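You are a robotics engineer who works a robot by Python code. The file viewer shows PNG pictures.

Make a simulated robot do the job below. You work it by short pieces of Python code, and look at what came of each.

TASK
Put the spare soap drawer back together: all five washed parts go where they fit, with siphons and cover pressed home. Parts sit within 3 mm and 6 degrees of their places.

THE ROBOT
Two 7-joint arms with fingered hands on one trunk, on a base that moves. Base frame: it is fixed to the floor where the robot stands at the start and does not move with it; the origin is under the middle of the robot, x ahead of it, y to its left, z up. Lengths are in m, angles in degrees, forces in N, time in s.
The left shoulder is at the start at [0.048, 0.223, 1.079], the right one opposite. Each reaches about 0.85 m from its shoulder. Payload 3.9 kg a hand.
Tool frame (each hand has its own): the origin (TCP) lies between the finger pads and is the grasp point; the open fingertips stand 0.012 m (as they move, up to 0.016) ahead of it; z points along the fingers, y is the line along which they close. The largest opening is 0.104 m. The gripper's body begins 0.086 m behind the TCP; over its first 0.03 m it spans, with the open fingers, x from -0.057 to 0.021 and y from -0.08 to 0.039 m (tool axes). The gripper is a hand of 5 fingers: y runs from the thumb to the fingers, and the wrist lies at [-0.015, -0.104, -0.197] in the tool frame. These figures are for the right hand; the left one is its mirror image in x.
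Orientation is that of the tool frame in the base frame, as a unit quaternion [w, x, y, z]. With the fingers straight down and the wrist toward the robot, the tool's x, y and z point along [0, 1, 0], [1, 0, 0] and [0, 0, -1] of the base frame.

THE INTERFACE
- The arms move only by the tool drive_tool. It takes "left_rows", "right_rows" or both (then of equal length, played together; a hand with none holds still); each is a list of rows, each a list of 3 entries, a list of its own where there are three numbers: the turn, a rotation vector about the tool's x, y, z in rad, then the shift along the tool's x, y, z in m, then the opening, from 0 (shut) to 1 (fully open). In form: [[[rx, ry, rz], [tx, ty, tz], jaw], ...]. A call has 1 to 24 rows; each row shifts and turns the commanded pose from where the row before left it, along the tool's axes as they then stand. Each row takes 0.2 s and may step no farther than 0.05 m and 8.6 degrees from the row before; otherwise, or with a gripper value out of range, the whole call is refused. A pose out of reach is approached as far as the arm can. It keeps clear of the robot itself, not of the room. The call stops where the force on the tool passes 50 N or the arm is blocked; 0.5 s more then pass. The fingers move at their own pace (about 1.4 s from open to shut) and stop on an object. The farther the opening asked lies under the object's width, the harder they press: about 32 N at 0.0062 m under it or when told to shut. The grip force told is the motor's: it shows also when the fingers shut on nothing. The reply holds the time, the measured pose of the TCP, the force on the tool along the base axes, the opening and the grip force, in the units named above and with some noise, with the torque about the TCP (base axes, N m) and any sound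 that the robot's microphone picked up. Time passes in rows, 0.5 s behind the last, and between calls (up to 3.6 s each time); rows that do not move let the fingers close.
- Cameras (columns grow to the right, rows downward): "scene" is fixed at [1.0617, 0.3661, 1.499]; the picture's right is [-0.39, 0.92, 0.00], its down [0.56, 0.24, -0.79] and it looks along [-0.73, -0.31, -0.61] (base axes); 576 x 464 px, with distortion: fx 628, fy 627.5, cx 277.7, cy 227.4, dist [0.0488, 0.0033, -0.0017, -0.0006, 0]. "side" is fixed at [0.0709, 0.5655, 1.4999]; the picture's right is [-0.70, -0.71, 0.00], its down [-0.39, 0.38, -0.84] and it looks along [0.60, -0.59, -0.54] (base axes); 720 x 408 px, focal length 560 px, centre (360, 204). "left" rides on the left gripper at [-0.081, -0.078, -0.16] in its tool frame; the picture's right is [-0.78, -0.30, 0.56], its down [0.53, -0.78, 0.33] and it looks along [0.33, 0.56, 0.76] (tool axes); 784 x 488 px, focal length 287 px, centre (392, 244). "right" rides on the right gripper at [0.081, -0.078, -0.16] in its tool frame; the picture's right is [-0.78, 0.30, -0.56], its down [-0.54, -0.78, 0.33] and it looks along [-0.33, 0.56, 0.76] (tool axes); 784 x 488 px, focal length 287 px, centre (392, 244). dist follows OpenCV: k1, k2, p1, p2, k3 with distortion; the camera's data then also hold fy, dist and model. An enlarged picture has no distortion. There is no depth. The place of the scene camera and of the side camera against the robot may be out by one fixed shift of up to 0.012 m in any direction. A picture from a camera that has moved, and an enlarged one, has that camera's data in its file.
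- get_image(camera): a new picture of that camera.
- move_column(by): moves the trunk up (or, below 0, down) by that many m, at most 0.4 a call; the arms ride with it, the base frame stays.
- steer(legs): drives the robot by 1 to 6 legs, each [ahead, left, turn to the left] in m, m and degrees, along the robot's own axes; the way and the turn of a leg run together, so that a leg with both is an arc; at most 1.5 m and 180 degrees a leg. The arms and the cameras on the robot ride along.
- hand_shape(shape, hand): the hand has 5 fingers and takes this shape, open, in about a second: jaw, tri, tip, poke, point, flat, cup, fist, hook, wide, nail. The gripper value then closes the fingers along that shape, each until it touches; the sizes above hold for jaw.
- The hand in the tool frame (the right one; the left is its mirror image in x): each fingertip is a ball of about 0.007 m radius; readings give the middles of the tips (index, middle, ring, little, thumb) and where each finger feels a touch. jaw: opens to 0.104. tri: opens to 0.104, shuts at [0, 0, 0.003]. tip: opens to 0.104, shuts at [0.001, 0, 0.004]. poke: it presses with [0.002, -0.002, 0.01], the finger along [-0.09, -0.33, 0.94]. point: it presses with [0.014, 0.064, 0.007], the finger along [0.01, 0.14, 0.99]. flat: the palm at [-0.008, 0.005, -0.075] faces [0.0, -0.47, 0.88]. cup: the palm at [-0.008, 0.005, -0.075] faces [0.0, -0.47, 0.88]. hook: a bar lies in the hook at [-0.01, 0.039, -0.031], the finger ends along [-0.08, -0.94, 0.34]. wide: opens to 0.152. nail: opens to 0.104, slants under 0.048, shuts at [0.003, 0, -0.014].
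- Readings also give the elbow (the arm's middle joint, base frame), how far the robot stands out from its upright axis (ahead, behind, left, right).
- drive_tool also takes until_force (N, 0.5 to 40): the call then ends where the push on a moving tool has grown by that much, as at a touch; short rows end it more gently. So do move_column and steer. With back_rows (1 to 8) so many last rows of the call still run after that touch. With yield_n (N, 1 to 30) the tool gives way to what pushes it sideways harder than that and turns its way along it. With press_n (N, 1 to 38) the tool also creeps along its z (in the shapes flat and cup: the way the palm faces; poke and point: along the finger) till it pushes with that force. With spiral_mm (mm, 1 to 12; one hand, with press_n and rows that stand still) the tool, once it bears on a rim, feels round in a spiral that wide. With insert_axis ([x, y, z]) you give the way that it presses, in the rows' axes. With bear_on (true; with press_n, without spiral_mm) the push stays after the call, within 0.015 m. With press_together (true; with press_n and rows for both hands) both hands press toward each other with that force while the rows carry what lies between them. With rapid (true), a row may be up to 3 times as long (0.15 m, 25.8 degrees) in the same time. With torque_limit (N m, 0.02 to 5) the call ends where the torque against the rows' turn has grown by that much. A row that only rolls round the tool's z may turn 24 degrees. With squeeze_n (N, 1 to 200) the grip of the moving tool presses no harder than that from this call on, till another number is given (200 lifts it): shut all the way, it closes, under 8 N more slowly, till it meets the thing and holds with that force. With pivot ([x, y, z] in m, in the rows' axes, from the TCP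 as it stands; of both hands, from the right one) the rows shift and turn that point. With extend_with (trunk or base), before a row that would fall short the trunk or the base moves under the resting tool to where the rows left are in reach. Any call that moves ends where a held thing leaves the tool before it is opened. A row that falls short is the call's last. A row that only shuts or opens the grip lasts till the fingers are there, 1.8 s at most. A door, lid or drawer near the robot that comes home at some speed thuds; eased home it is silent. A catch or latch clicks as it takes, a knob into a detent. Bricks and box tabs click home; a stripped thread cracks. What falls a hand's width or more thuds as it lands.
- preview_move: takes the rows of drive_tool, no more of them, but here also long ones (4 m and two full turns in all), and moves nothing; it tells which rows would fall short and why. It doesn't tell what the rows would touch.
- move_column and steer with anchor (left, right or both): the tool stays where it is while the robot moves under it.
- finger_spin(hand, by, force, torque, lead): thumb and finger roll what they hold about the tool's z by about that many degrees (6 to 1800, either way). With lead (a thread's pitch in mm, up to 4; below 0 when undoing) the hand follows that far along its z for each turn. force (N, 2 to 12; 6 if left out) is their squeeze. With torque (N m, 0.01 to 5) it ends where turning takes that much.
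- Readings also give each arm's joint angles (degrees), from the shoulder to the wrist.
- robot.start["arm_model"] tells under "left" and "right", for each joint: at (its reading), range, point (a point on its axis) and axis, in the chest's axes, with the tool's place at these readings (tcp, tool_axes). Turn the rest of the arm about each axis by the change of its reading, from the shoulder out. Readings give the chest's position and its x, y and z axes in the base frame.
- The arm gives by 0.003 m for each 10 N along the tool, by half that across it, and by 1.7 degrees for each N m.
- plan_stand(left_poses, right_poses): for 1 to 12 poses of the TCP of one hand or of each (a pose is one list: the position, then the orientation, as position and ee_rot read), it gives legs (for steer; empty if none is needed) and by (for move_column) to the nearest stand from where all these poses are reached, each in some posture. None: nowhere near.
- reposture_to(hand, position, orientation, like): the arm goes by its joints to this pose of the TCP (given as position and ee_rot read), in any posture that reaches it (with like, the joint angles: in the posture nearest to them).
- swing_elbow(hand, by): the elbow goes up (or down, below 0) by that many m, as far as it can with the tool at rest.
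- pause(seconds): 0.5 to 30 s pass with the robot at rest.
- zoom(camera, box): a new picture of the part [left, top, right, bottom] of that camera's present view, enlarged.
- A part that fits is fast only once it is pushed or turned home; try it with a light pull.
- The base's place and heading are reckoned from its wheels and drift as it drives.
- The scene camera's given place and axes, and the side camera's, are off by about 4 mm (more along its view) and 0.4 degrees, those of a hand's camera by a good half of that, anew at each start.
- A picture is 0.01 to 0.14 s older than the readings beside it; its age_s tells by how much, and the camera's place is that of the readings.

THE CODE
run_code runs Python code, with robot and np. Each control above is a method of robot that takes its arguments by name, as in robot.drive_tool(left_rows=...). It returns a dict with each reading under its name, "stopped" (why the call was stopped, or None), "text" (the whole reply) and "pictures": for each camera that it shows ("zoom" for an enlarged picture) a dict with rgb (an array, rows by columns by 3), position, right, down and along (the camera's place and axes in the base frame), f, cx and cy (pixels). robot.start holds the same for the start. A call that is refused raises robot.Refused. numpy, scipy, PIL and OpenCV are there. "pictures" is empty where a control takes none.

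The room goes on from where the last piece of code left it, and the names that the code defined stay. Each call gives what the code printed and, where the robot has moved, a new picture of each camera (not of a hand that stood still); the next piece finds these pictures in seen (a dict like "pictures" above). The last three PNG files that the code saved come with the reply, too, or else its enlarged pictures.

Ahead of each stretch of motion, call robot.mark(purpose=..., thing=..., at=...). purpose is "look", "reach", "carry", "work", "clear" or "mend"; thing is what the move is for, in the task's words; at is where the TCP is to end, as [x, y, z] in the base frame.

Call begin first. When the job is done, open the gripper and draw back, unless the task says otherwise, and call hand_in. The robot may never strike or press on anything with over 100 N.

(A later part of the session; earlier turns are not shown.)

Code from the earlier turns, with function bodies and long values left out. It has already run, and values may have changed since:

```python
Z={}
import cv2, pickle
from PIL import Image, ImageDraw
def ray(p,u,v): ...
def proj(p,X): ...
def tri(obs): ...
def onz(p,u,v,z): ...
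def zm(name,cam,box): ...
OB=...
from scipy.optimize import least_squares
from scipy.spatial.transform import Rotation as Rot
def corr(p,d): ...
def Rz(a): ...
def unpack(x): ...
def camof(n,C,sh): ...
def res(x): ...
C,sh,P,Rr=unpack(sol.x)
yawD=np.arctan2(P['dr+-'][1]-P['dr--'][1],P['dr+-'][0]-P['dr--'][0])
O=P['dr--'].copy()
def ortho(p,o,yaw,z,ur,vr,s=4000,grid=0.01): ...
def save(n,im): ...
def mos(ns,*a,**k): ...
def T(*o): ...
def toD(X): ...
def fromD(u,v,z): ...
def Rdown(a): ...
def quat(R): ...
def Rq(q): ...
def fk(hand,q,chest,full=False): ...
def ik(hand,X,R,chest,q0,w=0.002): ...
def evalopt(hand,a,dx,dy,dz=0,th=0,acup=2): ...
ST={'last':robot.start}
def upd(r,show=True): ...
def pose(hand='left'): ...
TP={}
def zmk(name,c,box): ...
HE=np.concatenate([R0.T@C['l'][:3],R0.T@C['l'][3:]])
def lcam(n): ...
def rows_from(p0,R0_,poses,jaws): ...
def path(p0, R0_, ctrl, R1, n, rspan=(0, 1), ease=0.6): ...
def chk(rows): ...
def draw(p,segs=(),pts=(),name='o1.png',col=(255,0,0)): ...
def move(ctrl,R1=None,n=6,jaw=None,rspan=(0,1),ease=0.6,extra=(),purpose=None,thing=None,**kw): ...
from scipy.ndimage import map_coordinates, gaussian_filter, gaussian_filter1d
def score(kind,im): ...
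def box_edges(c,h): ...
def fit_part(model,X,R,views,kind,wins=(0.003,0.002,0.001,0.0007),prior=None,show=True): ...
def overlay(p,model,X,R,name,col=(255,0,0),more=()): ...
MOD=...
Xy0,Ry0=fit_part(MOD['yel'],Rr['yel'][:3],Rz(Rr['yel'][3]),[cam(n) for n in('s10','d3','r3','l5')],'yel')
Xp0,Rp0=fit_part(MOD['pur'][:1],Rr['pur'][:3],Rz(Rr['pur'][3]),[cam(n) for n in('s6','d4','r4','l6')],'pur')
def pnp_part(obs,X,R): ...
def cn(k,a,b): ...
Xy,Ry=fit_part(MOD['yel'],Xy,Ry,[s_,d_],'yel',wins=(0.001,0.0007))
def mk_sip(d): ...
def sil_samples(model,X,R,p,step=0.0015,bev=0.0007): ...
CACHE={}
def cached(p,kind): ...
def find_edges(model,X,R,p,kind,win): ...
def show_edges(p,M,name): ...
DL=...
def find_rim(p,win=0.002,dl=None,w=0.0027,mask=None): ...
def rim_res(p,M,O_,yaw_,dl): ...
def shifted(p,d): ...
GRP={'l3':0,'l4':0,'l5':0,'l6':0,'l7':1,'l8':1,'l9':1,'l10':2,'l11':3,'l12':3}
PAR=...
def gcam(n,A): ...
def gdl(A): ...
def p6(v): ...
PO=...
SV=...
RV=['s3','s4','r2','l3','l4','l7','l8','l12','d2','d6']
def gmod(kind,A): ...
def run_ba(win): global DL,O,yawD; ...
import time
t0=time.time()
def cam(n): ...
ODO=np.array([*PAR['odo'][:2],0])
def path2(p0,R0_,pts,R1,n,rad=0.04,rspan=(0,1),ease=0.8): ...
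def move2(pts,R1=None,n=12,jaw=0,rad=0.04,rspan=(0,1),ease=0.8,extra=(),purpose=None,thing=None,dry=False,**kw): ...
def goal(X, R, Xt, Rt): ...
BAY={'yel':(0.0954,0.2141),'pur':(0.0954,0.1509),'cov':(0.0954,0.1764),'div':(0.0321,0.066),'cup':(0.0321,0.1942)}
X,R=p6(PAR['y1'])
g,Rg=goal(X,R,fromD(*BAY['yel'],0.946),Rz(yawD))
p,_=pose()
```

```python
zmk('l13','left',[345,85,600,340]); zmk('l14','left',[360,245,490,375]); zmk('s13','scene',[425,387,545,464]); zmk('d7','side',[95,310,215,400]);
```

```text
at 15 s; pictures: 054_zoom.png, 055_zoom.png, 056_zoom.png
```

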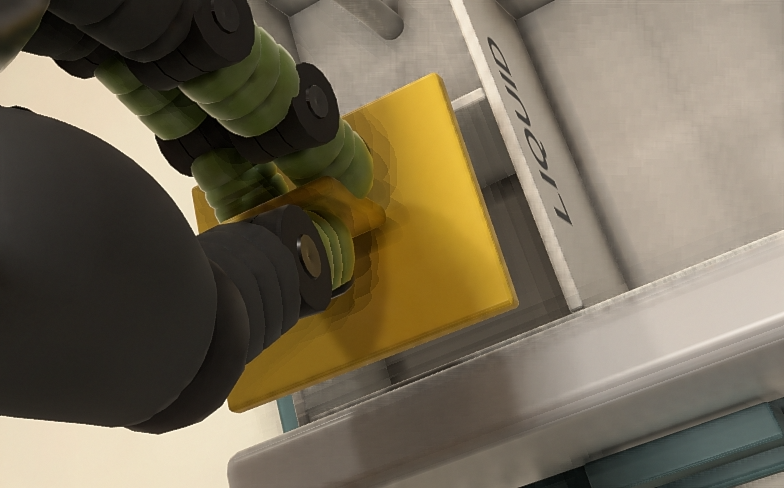

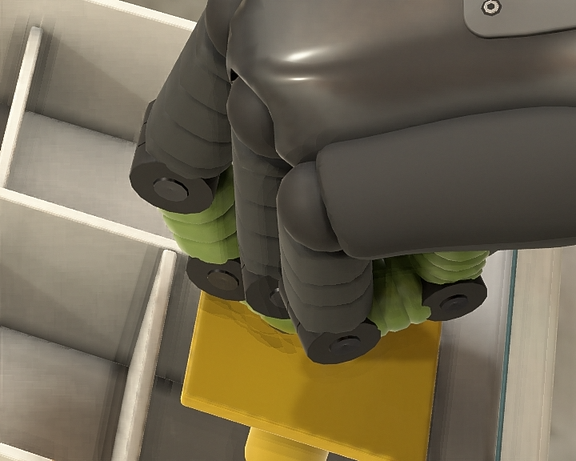

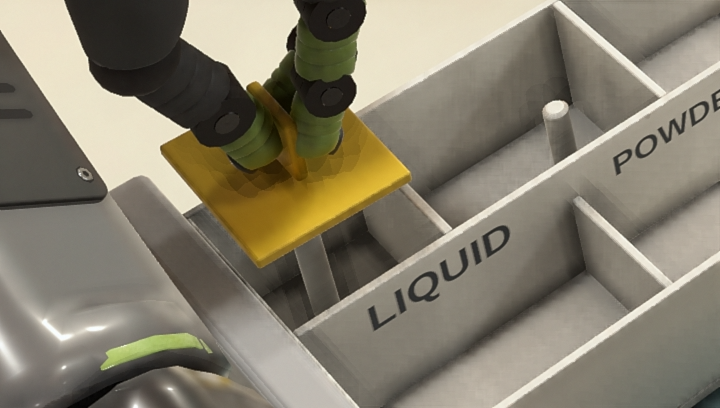

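```python
def reg(names,wins=(0.003,0.0015,0.001),hand=None):
    # refine one camera pose (shared by several enlargements) on the drawer rim
    cs=[cam(n) for n in names];hand=names[0][0]=='l' if hand is None else hand
    sig=np.array([.0015]*3+[np.radians(.2)]*3) if hand else np.array([.0003]*3+[np.radians(.04)]*3)
    piv=TP[names[0]][0]+ODO if hand else cs[0]['position']
    def ap(c,d):
        e=d.copy();e[:3]+=np.cross(d[3:],c['position']-piv);return corr(c,e)
    d=np.zeros(6)
    for win in wins:
        M=[find_rim(ap(c,d),win) for c in cs]
        def f(x):
            r=np.concatenate([rim_res(ap(c,x*sig),m,O,yawD,DL) for c,m in zip(cs,M)])/max(0.25,win*200)
            return np.concatenate([np.sign(r)*np.sqrt(np.log1p(r*r)),x])
        s=least_squares(f,d/sig);d=s.x*sig
    e=np.concatenate([rim_res(ap(c,d),m,O,yawD,DL) for c,m in zip(cs,M)])
    print(names,'n',len(e),'med',np.median(abs(e)).round(2) if len(e) else None,'d mm',(d[:3]*1000).round(1),'deg',np.degrees(d[3:]).round(2),sorted(set(m[0] for mm in M for m in mm)))
    return [ap(c,d) for c in cs]
def inD(X,R,k): 
    q=Rz(-yawD)@(X-O);print('  off bay mm',((q[:2]-BAY[k])*1000).round(2),'z',round(X[2],4),'rot',np.degrees(Rot.from_matrix(R@Rz(-yawD)).as_rotvec()).round(2))
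vl=reg(['l13','l14']);vs=reg(['s13'],wins=(0.0015,0.001));vd=reg(['d7'],wins=(0.0015,0.001))
X,R=fit_part(MOD['yel'],fromD(*BAY['yel'],0.946),Rz(yawD),[vl[1],vs[0],vd[0]],'yel');inD(X,R,'yel')
for sub in ([vl[1],vs[0]],[vl[1],vd[0]],[vs[0],vd[0]]):
    inD(*fit_part(MOD['yel'],X,R,sub,'yel',wins=(0.001,)),'yel')
for i,v in enumerate((vl[1],vs[0],vd[0])): overlay(v,MOD['yel'],X,R,'o%d.png'%(i+1))
```

```text
['l13', 'l14'] n 208 med 0.05 d mm [-1.   3.3 -0.9] deg [-0.09 -0.04  0.05] ['b', 'c1', 'c2', 'e', 'f', 'm', 'n']
['s13'] n 25 med 0.17 d mm [0.  0.2 0. ] deg [ 0.03  0.   -0.02] ['c2', 'm', 'n']
['d7'] n 68 med 0.05 d mm [-0.3  0.1  0.1] deg [-0.   -0.01  0.01] ['c1', 'c2', 'm', 'n']
fit [0.635  0.415  0.9452] rot [ 2.51 -2.25  1.72] n [85, 57, 99] med mm 0.107
  off bay mm [-0.9   3.82] z 0.9452 rot [ 2.55 -2.2  -0.41]
fit [0.6349 0.4151 0.9451] rot [ 2.52 -1.98  1.54] n [86, 58] med mm 0.067
  off bay mm [-0.98  3.88] z 0.9451 rot [ 2.56 -1.93 -0.59]
fit [0.635  0.415  0.9455] rot [ 3.07 -2.72  1.93] n [86, 99] med mm 0.142
  off bay mm [-0.95  3.84] z 0.9455 rot [ 3.12 -2.66 -0.2 ]
fit [0.6356 0.4148 0.9455] rot [ 2.55 -4.    2.01] n [58, 99] med mm 0.125
  off bay mm [-0.3   3.64] z 0.9455 rot [ 2.62 -3.95 -0.12]
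at 15 s; pictures: o1.png, o2.png, o3.png
```

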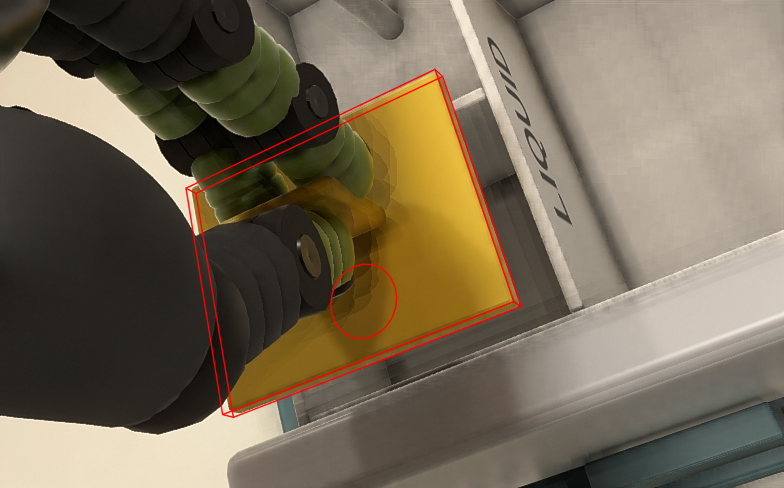

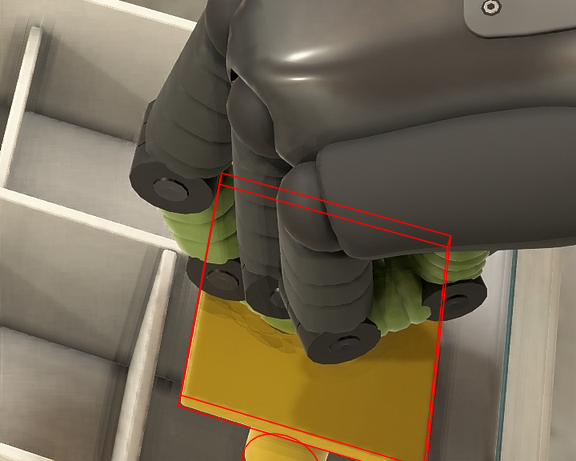

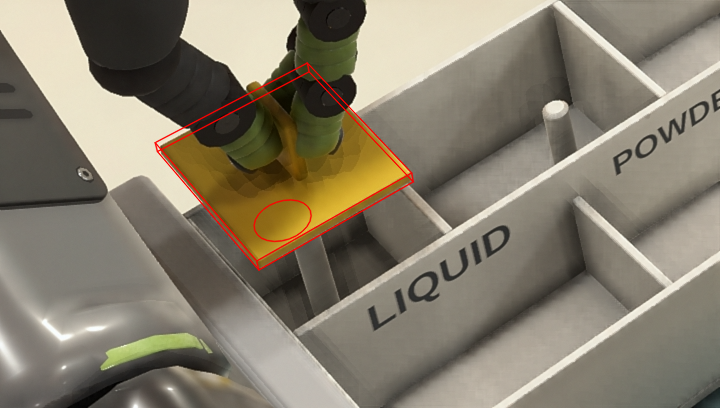

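```python
l_,s_,d_=vl[1],vs[0],vd[0]
X,R=pnp_part([(l_,cn('yel',1,-1),192,188),(l_,cn('yel',-1,-1),435,73),(l_,cn('yel',-1,1),513,300),(l_,cn('yel',1,1),227,405),(s_,cn('yel',1,-1),182,393),(d_,cn('yel',1,1),161,147),(d_,cn('yel',-1,1),259,261),(d_,cn('yel',-1,-1),411,174)],X,R);inD(X,R,'yel')
X,R=fit_part(MOD['yel'],X,R,[l_,s_,d_],'yel',wins=(0.002,0.0015,0.001));inD(X,R,'yel')
for i,v in enumerate((l_,s_,d_)):
    q=dict(v);q['rgb']=overlay(v,MOD['yel'],X,R,None,col=(0,0,255));show_edges(q,find_edges(MOD['yel'],X,R,v,'yel',0.002),'o%d.png'%(i+1))
```

```text
pnp [0.6346 0.4148 0.9447] [ 2.14 -1.55  1.41] [-0.8 -0.9  1.4 -3.2  0.5 -0.2  0.7  5.1 -2.2  1.2 -2.2 -2.  -1.2  0.
  0.  -0.1]
  off bay mm [-1.28  3.6 ] z 0.9447 rot [ 2.17 -1.51 -0.72]
fit [0.6349 0.415  0.9452] rot [ 2.54 -2.02  1.71] n [86, 57, 105] med mm 0.12
  off bay mm [-0.96  3.82] z 0.9452 rot [ 2.58 -1.97 -0.42]
at 15 s; pictures: o1.png, o2.png, o3.png
```

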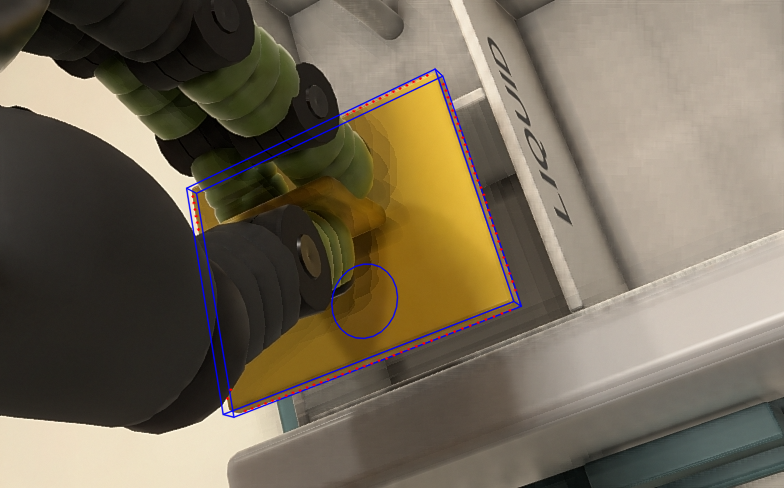

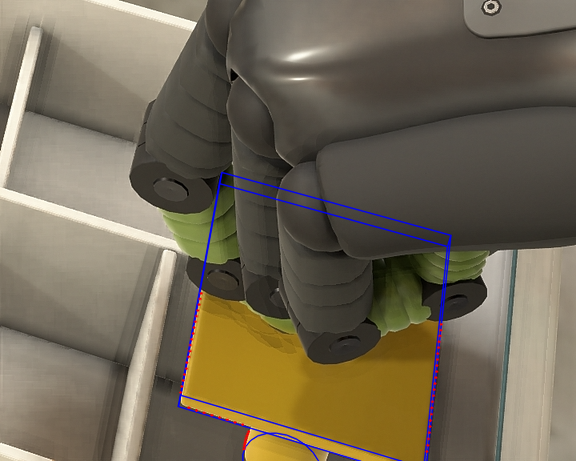

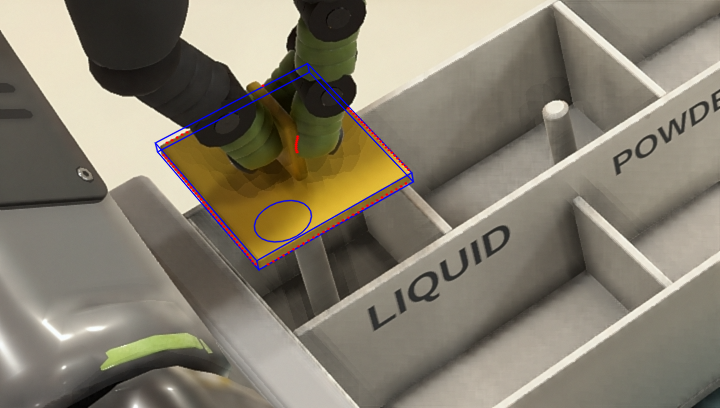

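```python
CHROMA=False
run_ba(0.0012)
for k in('dr','dl','yd','pd','y0','y1','p0','he','odo','post1','post2'): print(k,(PAR[k]*1000).round(2))
ODO=np.array([*PAR['odo'][:2],0])
MOD['yel']=mk_sip(PAR['yd']);MOD['pur']=mk_sip([*PAR['pd'],PAR['yd'][2],-0.0001,-0.016,0.008])
vl=reg(['l13','l14']);vs=reg(['s13'],wins=(0.0015,0.001));vd=reg(['d7'],wins=(0.0015,0.001));l_,s_,d_=vl[1],vs[0],vd[0]
X,R=fit_part(MOD['yel'][:1],X,R,[l_,s_,d_],'yel',wins=(0.002,0.0015,0.001));inD(X,R,'yel')
for sub in ([l_,s_],[l_,d_],[s_,d_]): inD(*fit_part(MOD['yel'][:1],X,R,sub,'yel',wins=(0.0015,0.001),show=False),'yel')
def vis(views,model,X,R,kind):
    for i,v in enumerate(views[:3]):
        q=dict(v);q['rgb']=overlay(v,model,X,R,None,col=(0,0,255) if kind!='blu' else (0,255,0));show_edges(q,find_edges(model,X,R,v,kind,0.001),'o%d.png'%(i+1))
vis([l_,s_,d_],MOD['yel'],X,R,'yel')
```

```text
y0 s10 143 0.03; y0 s11 147 0.03; y0 d3 129 0.05; y0 d4 123 0.03; y0 r3 130 0.03; y0 l5 132 0.03; y0 l9 123 0.04; y0 l10 111 0.02; y1 s12 111 0.03; y1 d5 97 0.03; y1 l11 87 0.03; p0 s6 159 0.07; p0 d4 115 0.09; p0 d1 163 0.14; p0 r4 164 0.06; p0 l6 164 0.09; s3 109 0.04; s4 108 0.05; r2 90 0.06; l3 172 0.04; l4 151 0.04; l7 153 0.05; l8 128 0.05; l12 45 0.05; d2 36 0.03; d6 55 0.07; 
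dr [548.53 193.79 913.5   37.18]
dl [ 63.69 127.   239.4  113.07 188.41]
yd [58.52 46.45  3.84 11.91 -0.06  7.81]
pd [58.44 70.16]
y0 [553.34 138.85 901.35   3.87 -38.53  37.46]
y1 [553.19 139.33 901.54  29.36 -39.56 -38.25]
p0 [557.29  49.22 901.13 -45.93  -4.58  37.89]
he [-0.57  2.31  1.21 -1.91  2.16  2.26]
odo [ 2.33  0.49 -0.02]
post1 [647.71 411.4  902.99]
post2 [638.65 331.98 902.64]
['l13', 'l14'] n 208 med 0.05 d mm [-1.2  3.2 -0.6] deg [-0.05 -0.06  0.05] ['b', 'c1', 'c2', 'e', 'f', 'm', 'n']
['s13'] n 25 med 0.16 d mm [0.  0.2 0. ] deg [ 0.03  0.   -0.02] ['c2', 'm', 'n']
['d7'] n 68 med 0.04 d mm [-0.2  0.1  0.1] deg [ 0.   -0.01 -0.  ] ['c1', 'c2', 'm', 'n']
fit [0.6345 0.4149 0.9456] rot [ 2.25 -1.64  1.66] n [87, 48, 95] med mm 0.113
  off bay mm [-1.23  3.71] z 0.9456 rot [ 2.28 -1.59 -0.47]
  off bay mm [-1.26  3.82] z 0.9457 rot [ 2.71 -1.24 -0.68]
  off bay mm [-1.03  3.48] z 0.9451 rot [ 1.7  -1.14 -0.79]
  off bay mm [-1.55  3.68] z 0.9457 rot [ 2.42 -1.04 -0.22]
at 15 s; pictures: o1.png, o2.png, o3.png
```

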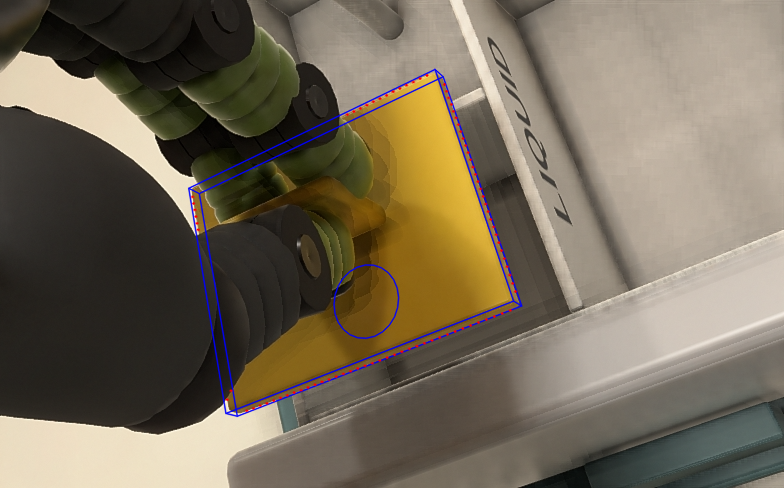

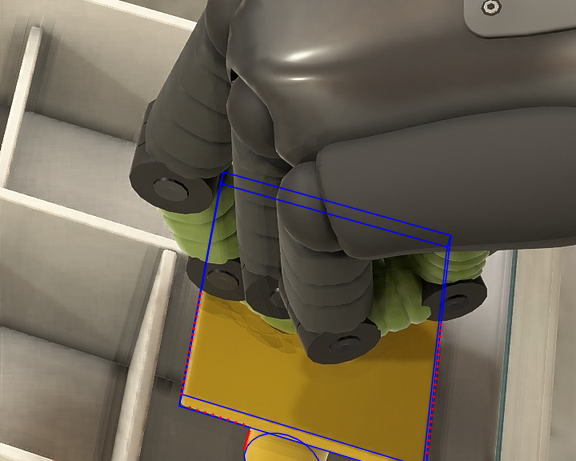

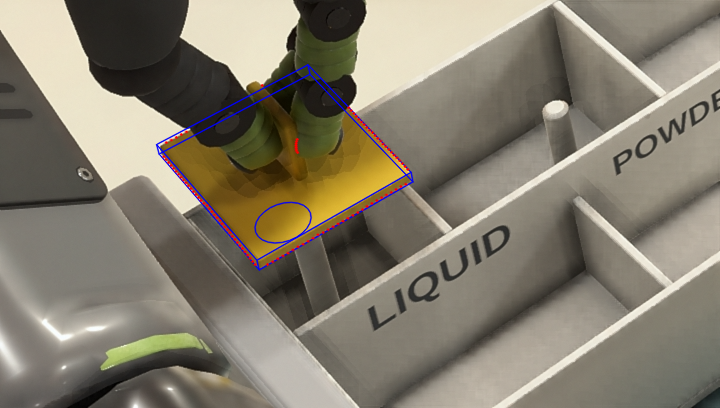

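```python
def insert(k,X,R,z_align,z_end,thing,step=0.002,na=3,force=3.5,duv=(0,0),**kw):
    p,S=pose();g,Rg=goal(X,R,fromD(BAY[k][0]+duv[0],BAY[k][1]+duv[1],z_align),Rz(yawD))
    pa=path(p,S,[g],Rg,na,ease=0.2);n=int(np.ceil((z_align-z_end)/step))
    pa+=[(g-[0,0,(z_align-z_end)*(i+1)/n],Rg) for i in range(n)]
    rows=rows_from(p,S,pa,[0]*len(pa));print(chk(rows),pa[-1][0])
    pv=robot.preview_move(left_rows=rows)['text']
    if not pv.startswith('every row is in reach'): print(pv);return
    robot.mark(purpose='carry',thing=thing,at=[round(float(a),4) for a in pa[-1][0]])
    r=upd(robot.drive_tool(left_rows=rows,until_force=force,**kw));print('part z about',X[2]+r['left_position'][2]-p[2]);return r
R_=Rot.from_rotvec(np.radians([2.3,-1.35,-0.5])).as_matrix()@Rz(yawD)
r=insert('yel',X,R_,0.943,0.902,'yellow siphon');print(r['text'])
```

```text
n 24 max step 0.002 rot 1.0 [0.6347 0.408  0.9205]
t 19.8 stop stopped in row 24 (left hand): the force on the tool changed by as much as was asked; the commanded pose now lies on the row's line, as far along as the tool got pos [0.6349, 0.4064, 0.926] rot [-3.96  3.37  5.11] F [0.3, 0.5, -0.6] T [0.0, 0.01, -0.01] w 0.0002 grip 31.6 q [75.3, 59.1, -43.5, 65.4, 109.8, -104.1, -71.4]
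part z about 0.907629448346035
time_s: 19.8
left_position: [0.6349, 0.4064, 0.926]
left_ee_rot: [0.034, 0.997, 0.062, -0.03]
left_ft_force: [0.3, 0.5, -0.6]
left_ft_torque: [0.0, 0.01, -0.01]
left_width: 0.0002
left_finger_force: 31.6
left_shape: tri
left_fingertips: [[-0.0101, 0.005, 0.0043], [0.0084, 0.0055, 0.0025], [0.0249, -0.0048, -0.0656], [0.037, -0.0066, -0.0706], [-0.001, -0.0068, 0.003]]
left_touch: [[-0.0092, 0.0007, 0.0037], [0.0076, 0.002, 0.0027], -, -, [-0.0012, -0.003, 0.003]]
left_joint angles: [75.3, 59.1, -43.5, 65.4, 109.8, -104.1, -71.4]
left_elbow: [0.3585, 0.4971, 1.0261]
right_position: [0.5499, -0.3312, 1.0813]
right_ee_rot: [-0.001, 0.707, 0.707, -0.002]
right_ft_force: [1.4, -0.2, 0.2]
right_ft_torque: [0.03, -0.03, -0.02]
right_width: 0.104
right_finger_force: 0.1
right_shape: jaw
right_fingertips: [[0.0059, 0.0577, 0.002], [-0.0108, 0.0587, 0.0037], [-0.0284, 0.0599, 0.0007], [-0.0436, 0.0578, -0.0186], [-0.0004, -0.059, 0.0023]]
right_joint angles: [111.5, 76.0, -63.0, 120.5, -92.3, 96.8, -137.0]
right_elbow: [0.2782, -0.5332, 1.1095]
left joints allow a turn about the tool's z of: [30.0, -250.0]
trunk travel left (down, up): [-0.201, 0.191]
robot x, y, heading: [0.1401, 0.0021, 0.1]
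stands out: [0.565, 0.415, 0.583, 0.608]
chest position: [0.1481, -0.0001, 1.0838]
chest axes: [[0.9913, 0.0004, -0.1316], [-0.0004, 1.0, -0.0004], [0.1316, 0.0004, 0.9913]]
heard: snap
stopped in row 24 (left hand): the force on the tool changed by as much as was asked; the commanded pose now lies on the row's line, as far along as the tool got
at 20 s; pictures: scene, left, side
```

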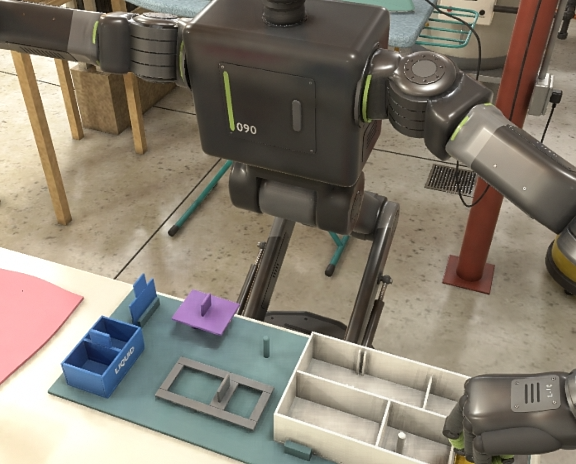

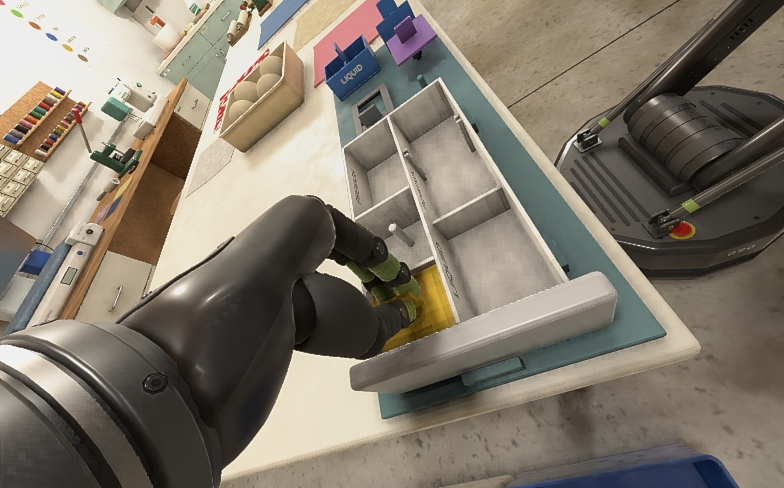

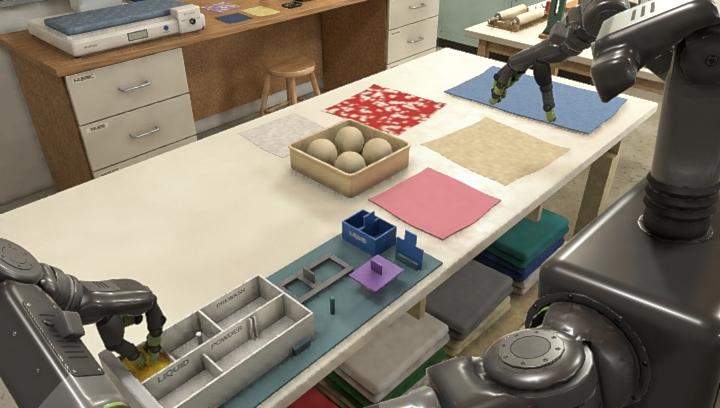

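```python
zmk('l15','left',[330,70,600,340]); zmk('l16','left',[360,245,490,375]); zmk('d8','side',[95,320,215,400]);
vl=reg(['l15','l16']);vd=reg(['d8'],wins=(0.0015,0.001))
save('o1.png',ortho(vl[1],O,yawD,0.9065,(0.055,0.135),(0.17,0.25),s=8000));save('o2.png',ortho(vd[0],O,yawD,0.9065,(0.055,0.135),(0.17,0.25),s=8000));save('o3.png',Z['d8']['rgb'])
```

```text
['l15', 'l16'] n 214 med 0.05 d mm [ 0.1  2.3 -0. ] deg [ 0.01 -0.2   0.06] ['b', 'c1', 'c2', 'e', 'f', 'm', 'n']
['d8'] n 61 med 0.04 d mm [0.  0.2 0. ] deg [ 0.03 -0.02  0.03] ['c1', 'c2', 'e', 'f', 'm', 'n']
at 20 s; pictures: o1.png, o2.png, o3.png
```

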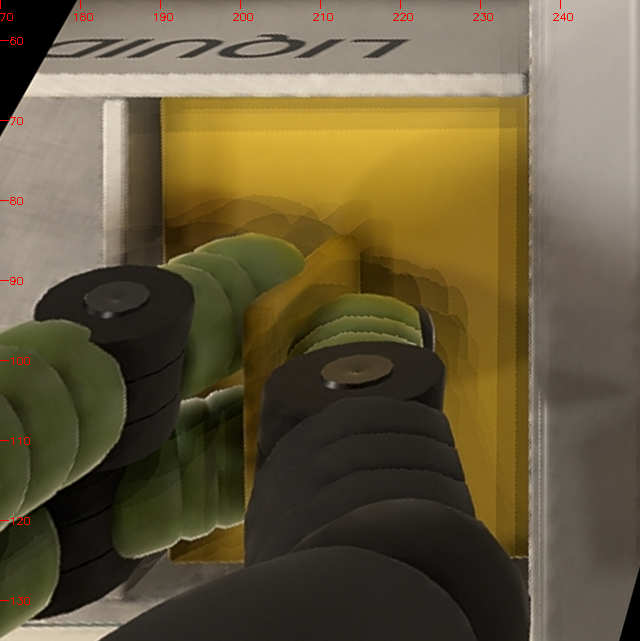

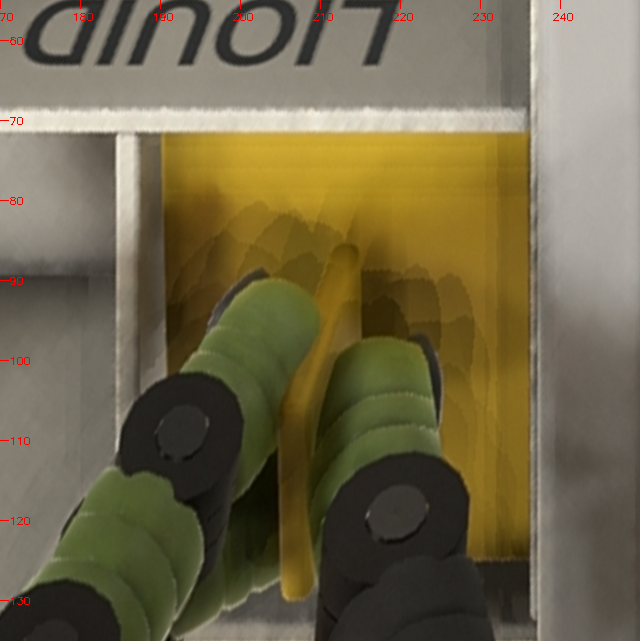

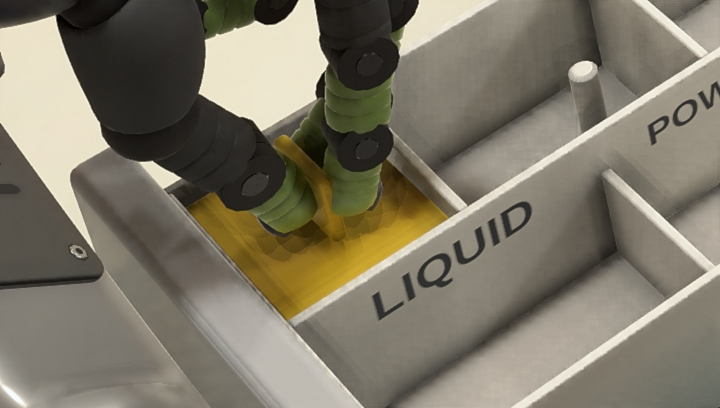

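```python
def vmove(dzs,jaw=0,hold=2,**kw):
    p,S=pose();rows=[[[0,0,0],[float(a) for a in S.T@np.array([0,0,dz])],jaw] for dz in dzs]+[[[0,0,0],[0,0,0],jaw]]*hold
    r=upd(robot.drive_tool(left_rows=rows,**kw));print('  mean F',r.get('left_mean force'),[l for l in r['text'].split('\n') if l.startswith('heard')]);return r
p,_=pose()
robot.mark(purpose='work',thing='yellow siphon',at=[float(a) for a in p])
r=vmove([-0.0015,-0.0015,-0.001])
```

```text
t 20.9 stop None pos [0.635, 0.4061, 0.9257] rot [-3.96  3.26  4.88] F [-0.1, 1.6, 6.0] T [0.04, 0.02, -0.04] w 0.0002 grip 31.7 q [75.1, 59.0, -43.4, 65.3, 109.8, -103.9, -71.6]
  mean F [-0.12, 1.64, 6.46] []
at 21 s; pictures: scene, side
```

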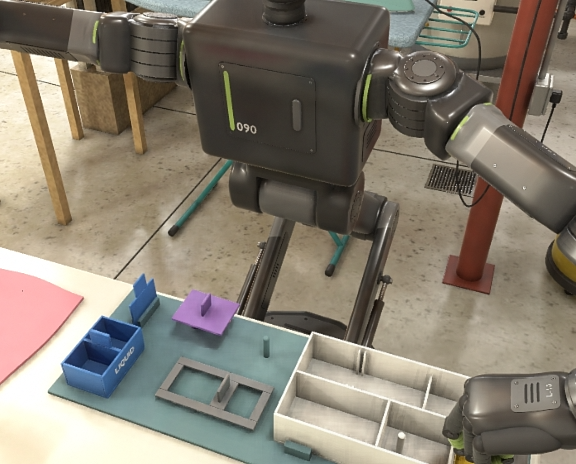

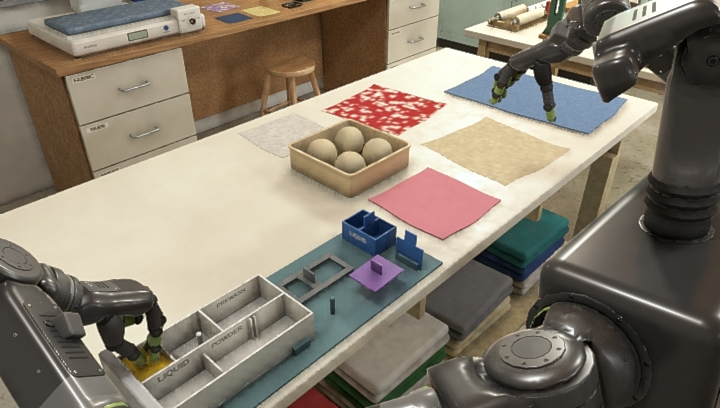

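```python
r=vmove([0.003,0.0027]); print(r['left_touch'])
```

```text
t 22.0 stop None pos [0.636, 0.4077, 0.9275] rot [-3.96  3.49  4.88] F [-1.2, -0.9, -3.7] T [0.02, 0.0, -0.04] w 0.0002 grip 31.9 q [75.5, 58.8, -43.4, 65.1, 109.6, -104.3, -71.3]
  mean F [-0.64, 0.12, -3.08] []
[[-0.0091, 0.0011, 0.0041], [0.0079, 0.0021, 0.0034], None, None, [-0.0006, -0.0035, 0.003]]
at 22 s; pictures: scene, side
```

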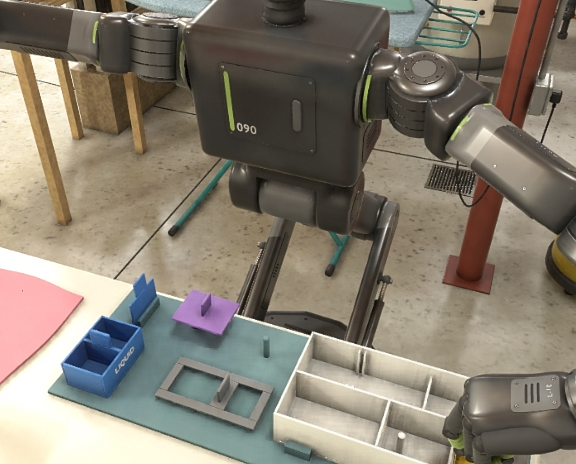

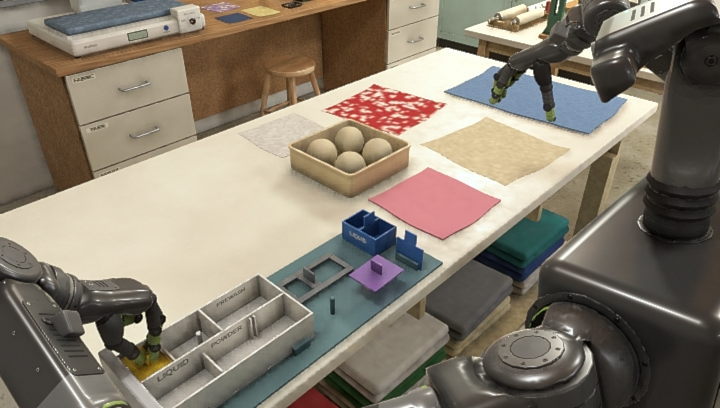

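```python
def Rg_(rx,ry,rz,h=-88): return Rot.from_rotvec(np.radians([rx,ry,rz])).as_matrix()@Rdown(h)
def release(thing,j=0.13,dz=0.0):
    p,S=pose();robot.mark(purpose='clear',thing=thing,at=[float(a) for a in p+[0,0,0.03]])
    rows=[[[0,0,0],[0,0,0],j]]+[[[0,0,0],[float(a) for a in S.T@np.array([0,0,d])],j] for d in (0.004,0.011,0.015)]
    return upd(robot.drive_tool(left_rows=rows))
release('yellow siphon')
p,_=pose();g=np.array([0.555,0.0482,0.950])
r=move2([[p[0]-0.003,p[1]-0.01,0.99],[g[0],g[1]+0.01,0.99],g],Rg_(-4,0,5),n=14,jaw=(0.13,0.25),rad=0.05,purpose='reach',thing='purple siphon')
```

```text
t 24.0 stop None pos [0.635, 0.4067, 0.9574] rot [-3.96  3.49  5.  ] F [-0.3, 0.8, 0.1] T [0.0, 0.04, -0.03] w 0.0161 grip 0.0 q [79.4, 58.1, -42.7, 64.3, 109.3, -107.6, -68.8]
n 14 max step 0.040 rot 0.3 to [0.555  0.0482 0.95  ]
t 28.0 stop None pos [0.5524, 0.0477, 0.9537] rot [-4.24  0.16  4.76] F [0.8, 0.1, 0.0] T [0.01, -0.03, 0.01] w 0.0266 grip 0.1 q [78.3, 37.9, -53.1, 114.0, 94.5, -78.2, -11.7]
at 28 s; pictures: scene, left, side
```

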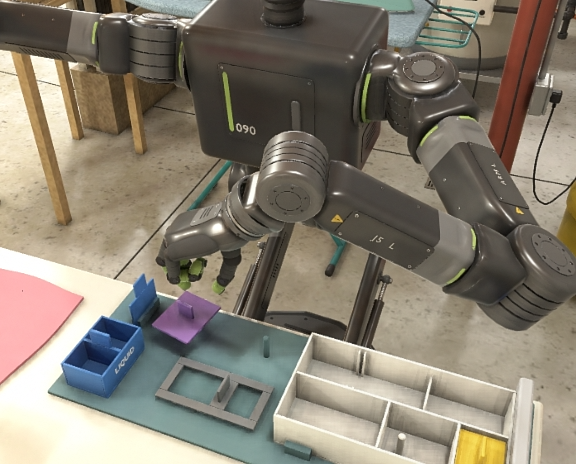

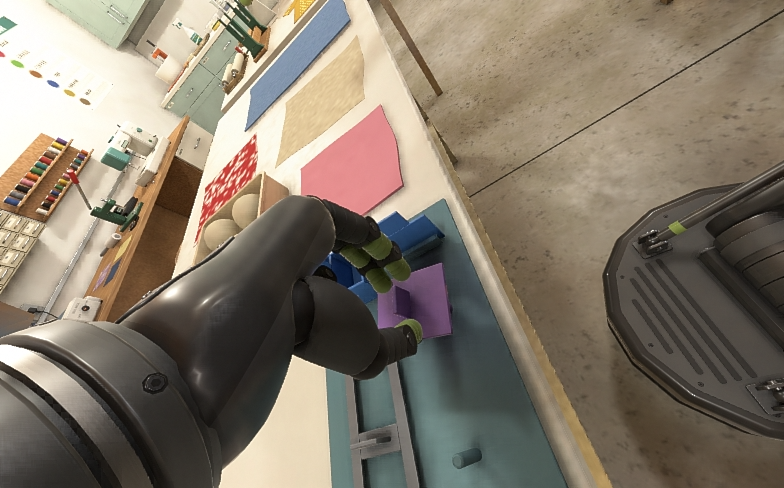

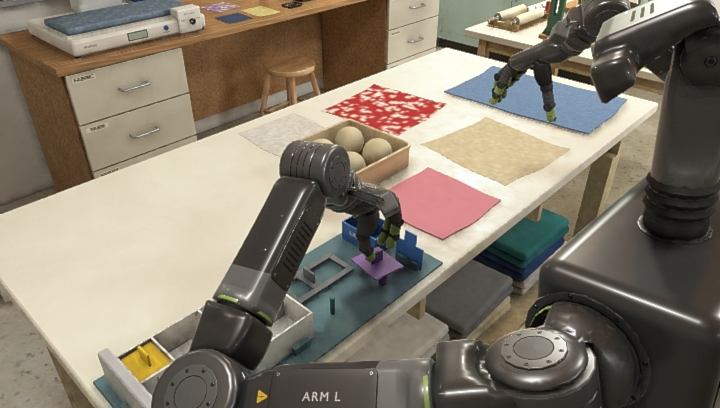

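```python
print(r['text']);zmk('l17','left',[345,215,490,355]); zmk('s14','scene',[125,255,245,355]); zmk('d9','side',[325,225,435,300]);
```

```text
time_s: 28.0
left_position: [0.5524, 0.0477, 0.9537]
left_ee_rot: [0.037, 0.998, 0.059, -0.002]
left_ft_force: [0.8, 0.1, 0.0]
left_ft_torque: [0.01, -0.03, 0.01]
left_width: 0.0266
left_finger_force: 0.1
left_shape: tri
left_fingertips: [[-0.0085, 0.0201, 0.004], [0.0099, 0.0205, 0.0038], [0.0243, -0.0068, -0.0558], [0.0378, -0.008, -0.0625], [-0.0002, -0.0207, 0.0033]]
left_joint angles: [78.3, 37.9, -53.1, 114.0, 94.5, -78.2, -11.7]
left_elbow: [0.447, 0.4109, 1.0002]
right_position: [0.5484, -0.3327, 1.082]
right_ee_rot: [-0.001, 0.707, 0.707, -0.001]
right_ft_force: [0.0, 0.2, -0.1]
right_ft_torque: [0.01, 0.0, 0.0]
right_width: 0.104
right_finger_force: 0.1
right_shape: jaw
right_fingertips: [[0.0059, 0.0577, 0.002], [-0.0108, 0.0587, 0.0037], [-0.0284, 0.0599, 0.0007], [-0.0436, 0.0578, -0.0186], [-0.0004, -0.059, 0.0023]]
right_joint angles: [111.7, 76.0, -62.9, 120.4, -92.2, 97.0, -137.0]
right_elbow: [0.277, -0.5356, 1.1118]
left joints allow a turn about the tool's z of: [160.0, -210.0]
trunk travel left (down, up): [-0.201, 0.191]
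robot x, y, heading: [0.1401, 0.0021, 0.1]
stands out: [0.486, 0.415, 0.487, 0.609]
chest position: [0.1499, -0.0008, 1.0819]
chest axes: [[0.9911, 0.0006, -0.1332], [-0.0005, 1.0, 0.0009], [0.1332, -0.0008, 0.9911]]
at 28 s; pictures: 071_zoom.png, 072_zoom.png, 073_zoom.png
```

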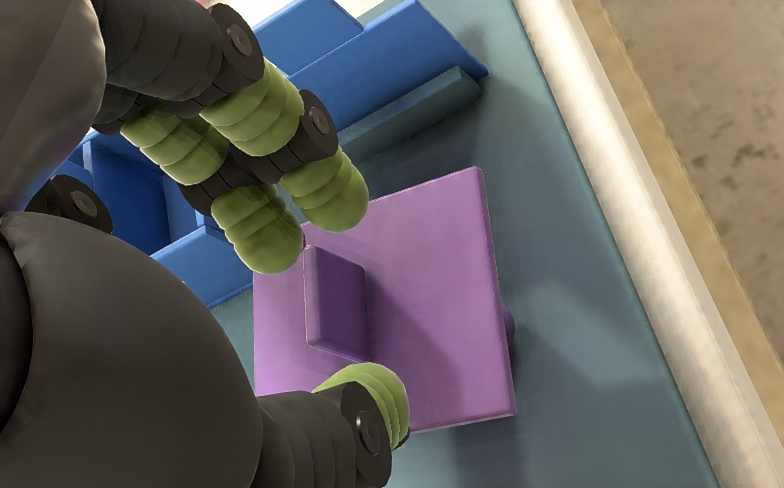

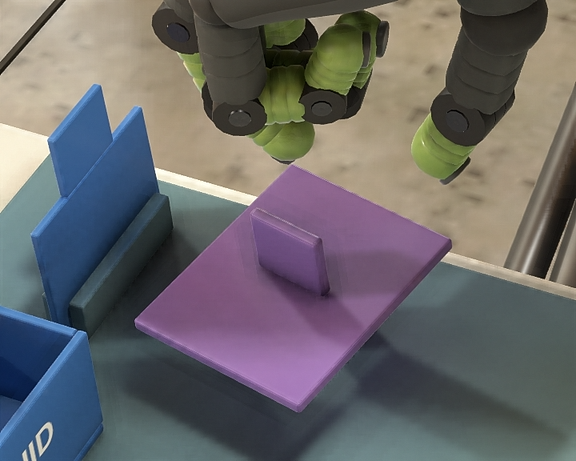

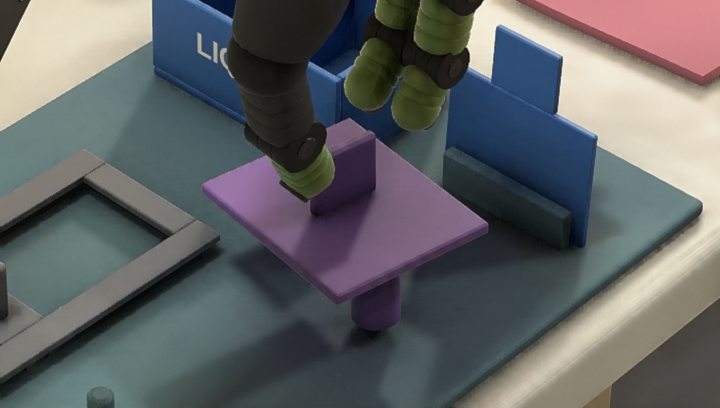

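```python
import os,glob
fs=sorted(glob.glob('*scene*.png'));print(fs)
ims=[np.array(Image.open(f).convert('RGB'))[280:345,150:245] for f in fs]
ims=[cv2.resize(i,None,fx=3,fy=3,interpolation=cv2.INTER_CUBIC) for i in ims]
while len(ims)%4: ims.append(0*ims[0])
if ims: save('o1.png',np.vstack([np.hstack(ims[i:i+4]) for i in range(0,len(ims),4)]))
s_,d_,l_=cam('s14'),cam('d9'),cam('l17')
Xp,Rp=pnp_part([(s_,cn('pur',1,-1),293,165),(s_,cn('pur',-1,-1),452,241),(s_,cn('pur',-1,1),300,405),(s_,cn('pur',1,1),136,320),(d_,cn('pur',1,-1),488,225),(d_,cn('pur',-1,-1),339,296),(d_,cn('pur',-1,1),203,186),(d_,cn('pur',1,1),350,119)],np.array([0.573,0.033,0.901]),Rz(-1.5))
Xp,Rp=fit_part(MOD['pur'],Xp,Rp,[s_,d_],'pur',wins=(0.0015,0.001))
print('stem now',Xp+Rp@[0,-0.016,-0.02],'before',PAR['p0'][:3]+p6(PAR['p0'])[1]@[0,-0.016,-0.02], 'z axis',Rp[:,2], 'yaw',np.degrees(np.arctan2(Rp[1,0],Rp[0,0])))
print(fit_part(MOD['pur'],Xp,Rp,[l_],'pur',wins=(0.003,0.002,0.001)))
overlay(s_,MOD['pur'],Xp,Rp,'o2.png');overlay(d_,MOD['pur'],Xp,Rp,'o3.png');
```

```text
[]
pnp [0.5744 0.0303 0.9003] [ -2.2    2.04 -98.75] [-0.8  0.  -0.6 -0.5 -0.5 -1.   0.1 -0.6 -0.2 -0.3 -2.2  1.5 -0.5  0.4
 -0.2  1.5]
fit [0.5749 0.0301 0.9009] rot [ -2.3    2.33 -98.99] n [163, 118] med mm 0.119
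stem now [0.5581 0.0327 0.8817] before [0.558  0.0323 0.8819] z axis [ 0.0501 -0.0044  0.9987] yaw -99.00402825310856
fit [0.5762 0.0304 0.8996] rot [ -1.09   1.49 -98.59] n [71] med mm 0.028
(array([0.5762, 0.0304, 0.8996]), array([[-0.1494,  0.9884,  0.0276],
       [-0.9888, -0.1493, -0.0064],
       [-0.0022, -0.0283,  0.9996]]))
at 28 s; pictures: o2.png, o3.png
```

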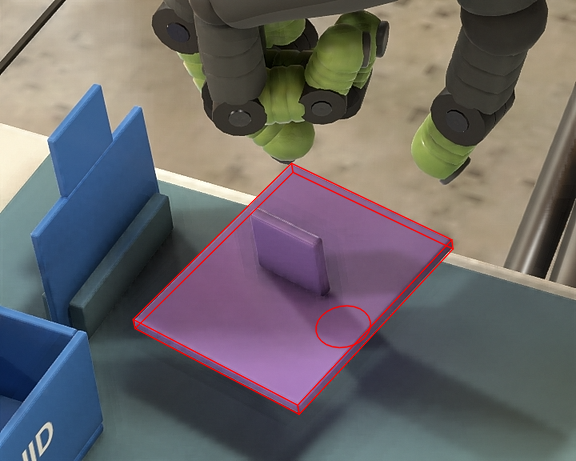

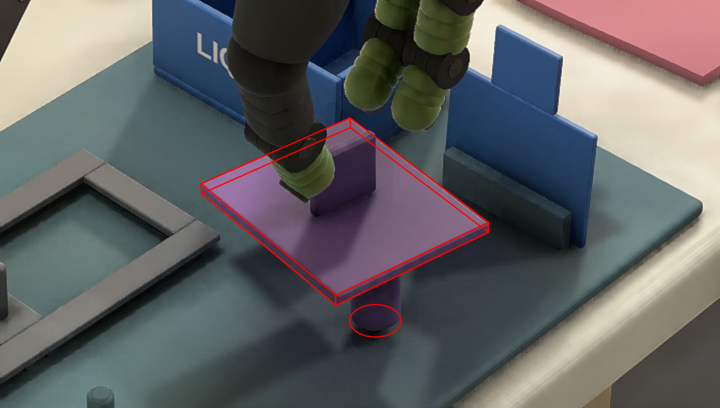

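```python
r=ST['last'];ch=(np.array(r['chest position']),np.array(r['chest axes']).T);q0=np.array(r['left_joint angles'])
RIN=Rz(-yawD)@Rg_(-4,0,5)   # tool in part frame, as the pinch settles
TIN=np.array([0,0.0004,0.018])
yawP=np.radians(-99.0);peg=np.array([0.5581,0.0327,0.9011]);Xlev=peg+Rz(yawP)@[0,0.016,0]
gA=Xlev+Rz(yawP)@TIN-ODO;RA=Rz(yawP)@RIN;RB=Rz(yawP+np.pi)@RIN
p,S=pose()
for nm,Rt,Rpl in(('A',RA,Rz(yawD)@RIN),('B',RB,Rz(yawD+np.pi)@RIN)):
    q=q0.copy()
    seq=path(p,S,[gA+[0,0,0.035]],Rt,4)+[(gA,Rt)]+path(gA+[0,0,.08],Rt,[fromD(*BAY['pur'],0.97)],Rpl,4)+[(fromD(*BAY['pur'],0.925),Rpl)]
    for X_,R_ in seq:
        q,e,er=ik('left',X_,R_,ch,q);print(nm,np.round(q),round(e,1),round(er,1),fk('left',q,ch,True)[2][3].round(2))
    rows=rows_from(p,S,seq,[0.25]*len(seq));print(robot.preview_move(left_rows=rows)['text'])
zmk('s15','scene',[125,255,245,355]);print(fit_part(MOD['pur'],Xp,Rp,[cam('s15'),cam('d9')],'pur',wins=(0.002,0.001)))
```

```text
A [ 89.  37. -67. 104. 113. -76. -37.] 0.0 0.0 [0.46 0.41 1.05]
A [ 96.  27. -75.  87. 127. -91. -69.] 0.0 0.0 [0.49 0.36 1.07]
A [ 104.   16.  -89.   73.  136. -105. -100.] 0.0 0.0 [0.51 0.29 1.12]
A [ 109.    8.  -97.   66.  137. -113. -120.] 0.0 0.0 [0.51 0.25 1.14]
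A [ 106.    9.  -98.   67.  134. -110. -121.] 0.0 0.0 [0.51 0.25 1.12]
A [ 110.   21.  -92.   70.  140. -111. -105.] 0.0 0.0 [0.49 0.32 1.15]
A [ 105.   41.  -85.   76.  135. -104.  -88.] 0.0 0.0 [0.45 0.42 1.11]
A [ 99.  56. -76.  77. 128. -96. -74.] 0.0 0.0 [0.39 0.48 1.09]
A [ 94.  63. -69.  76. 123. -91. -65.] 0.0 0.0 [0.35 0.51 1.08]
A [ 86.  64. -65.  78. 120. -88. -68.] 0.0 0.0 [0.35 0.51 1.05]
every row is in reach
left fingertips at the last pose, as now bent (base frame): [[0.633, 0.328, 0.921], [0.651, 0.331, 0.921], [0.663, 0.363, 0.979], [0.675, 0.366, 0.985], [0.637, 0.37, 0.919]]
B [ 92.  44. -70. 120.  89. -65.   8.] 0.0 0.0 [0.43 0.44 1.06]
B [100.  42. -79. 126.  72. -68.  45.] 0.0 0.0 [0.44 0.43 1.09]
B [112.  35. -91. 128.  64. -78.  79.] 0.0 0.0 [0.46 0.39 1.15]
B [119.  27. -98. 126.  66. -84.  98.] 0.0 0.0 [0.47 0.35 1.19]
B [ 114.   27. -100.  127.   59.  -84.  100.] 0.0 0.0 [0.48 0.35 1.16]
B [ 129.   31. -102.  124.   76.  -90.  107.] 0.0 0.0 [0.44 0.37 1.23]
B [ 134.   35. -113.  119.   81.  -99.  123.] 0.0 0.0 [0.42 0.4  1.24]
B [ 134.   39. -122.  107.   86. -105.  134.] 0.0 0.0 [0.41 0.41 1.23]
B [ 133.   40. -127.   95.   89. -108.  139.] 0.0 0.0 [0.41 0.42 1.22]
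B [ 126.   41. -125.   96.   86. -107.  142.] 0.0 0.0 [0.42 0.42 1.19]
every row is in reach
left fingertips at the last pose, as now bent (base frame): [[0.646, 0.371, 0.921], [0.629, 0.369, 0.921], [0.616, 0.336, 0.979], [0.604, 0.333, 0.984], [0.643, 0.329, 0.919]]
fit [0.5749 0.0301 0.9009] rot [ -2.3    2.34 -98.99] n [163, 118] med mm 0.117
(array([0.5749, 0.0301, 0.9009]), array([[-0.1565,  0.9864,  0.0501],
       [-0.9877, -0.1565, -0.0043],
       [ 0.0036, -0.0502,  0.9987]]))
at 28 s; pictures: scene, side, 076_zoom.png
```

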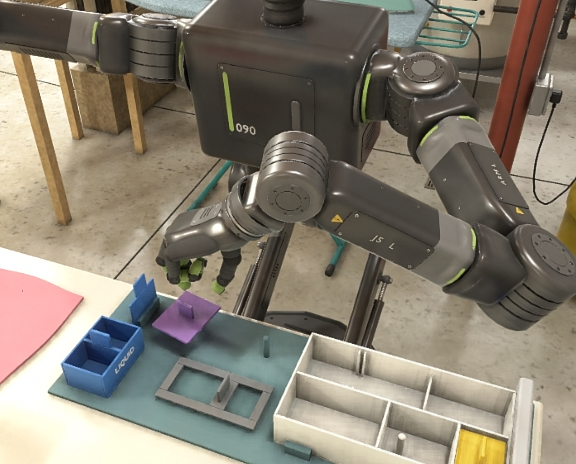

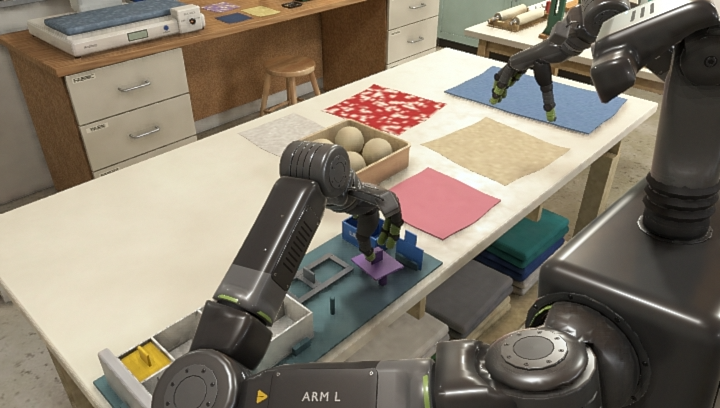

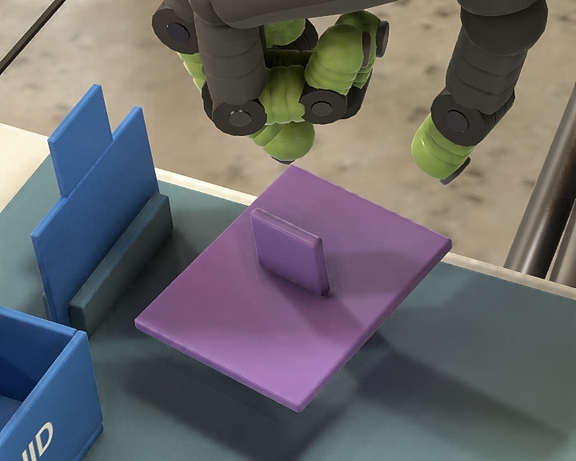

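```python
p,S=pose()
r=move2([gA+[0,0,0.030]],RA,n=14,jaw=0.25,ease=0.3,purpose='mend',thing='purple siphon')
zmk('l18','left',[345,215,490,355]); zmk('s16','scene',[125,255,245,355]); zmk('d10','side',[325,225,435,300]);
```

```text
n 14 max step 0.002 rot 8.3 to [0.572  0.0296 0.9491]
t 31.2 stop None pos [0.5734, 0.0308, 0.9489] rot [ -3.04   3.69 -95.85] F [-0.2, 0.3, -0.7] T [-0.03, 0.02, -0.03] w 0.0266 grip 0.0 q [105.1, 8.6, -91.3, 66.1, 132.6, -115.5, -117.1]
at 31 s; pictures: scene, left, side, 080_zoom.png, 081_zoom.png, 082_zoom.png
```

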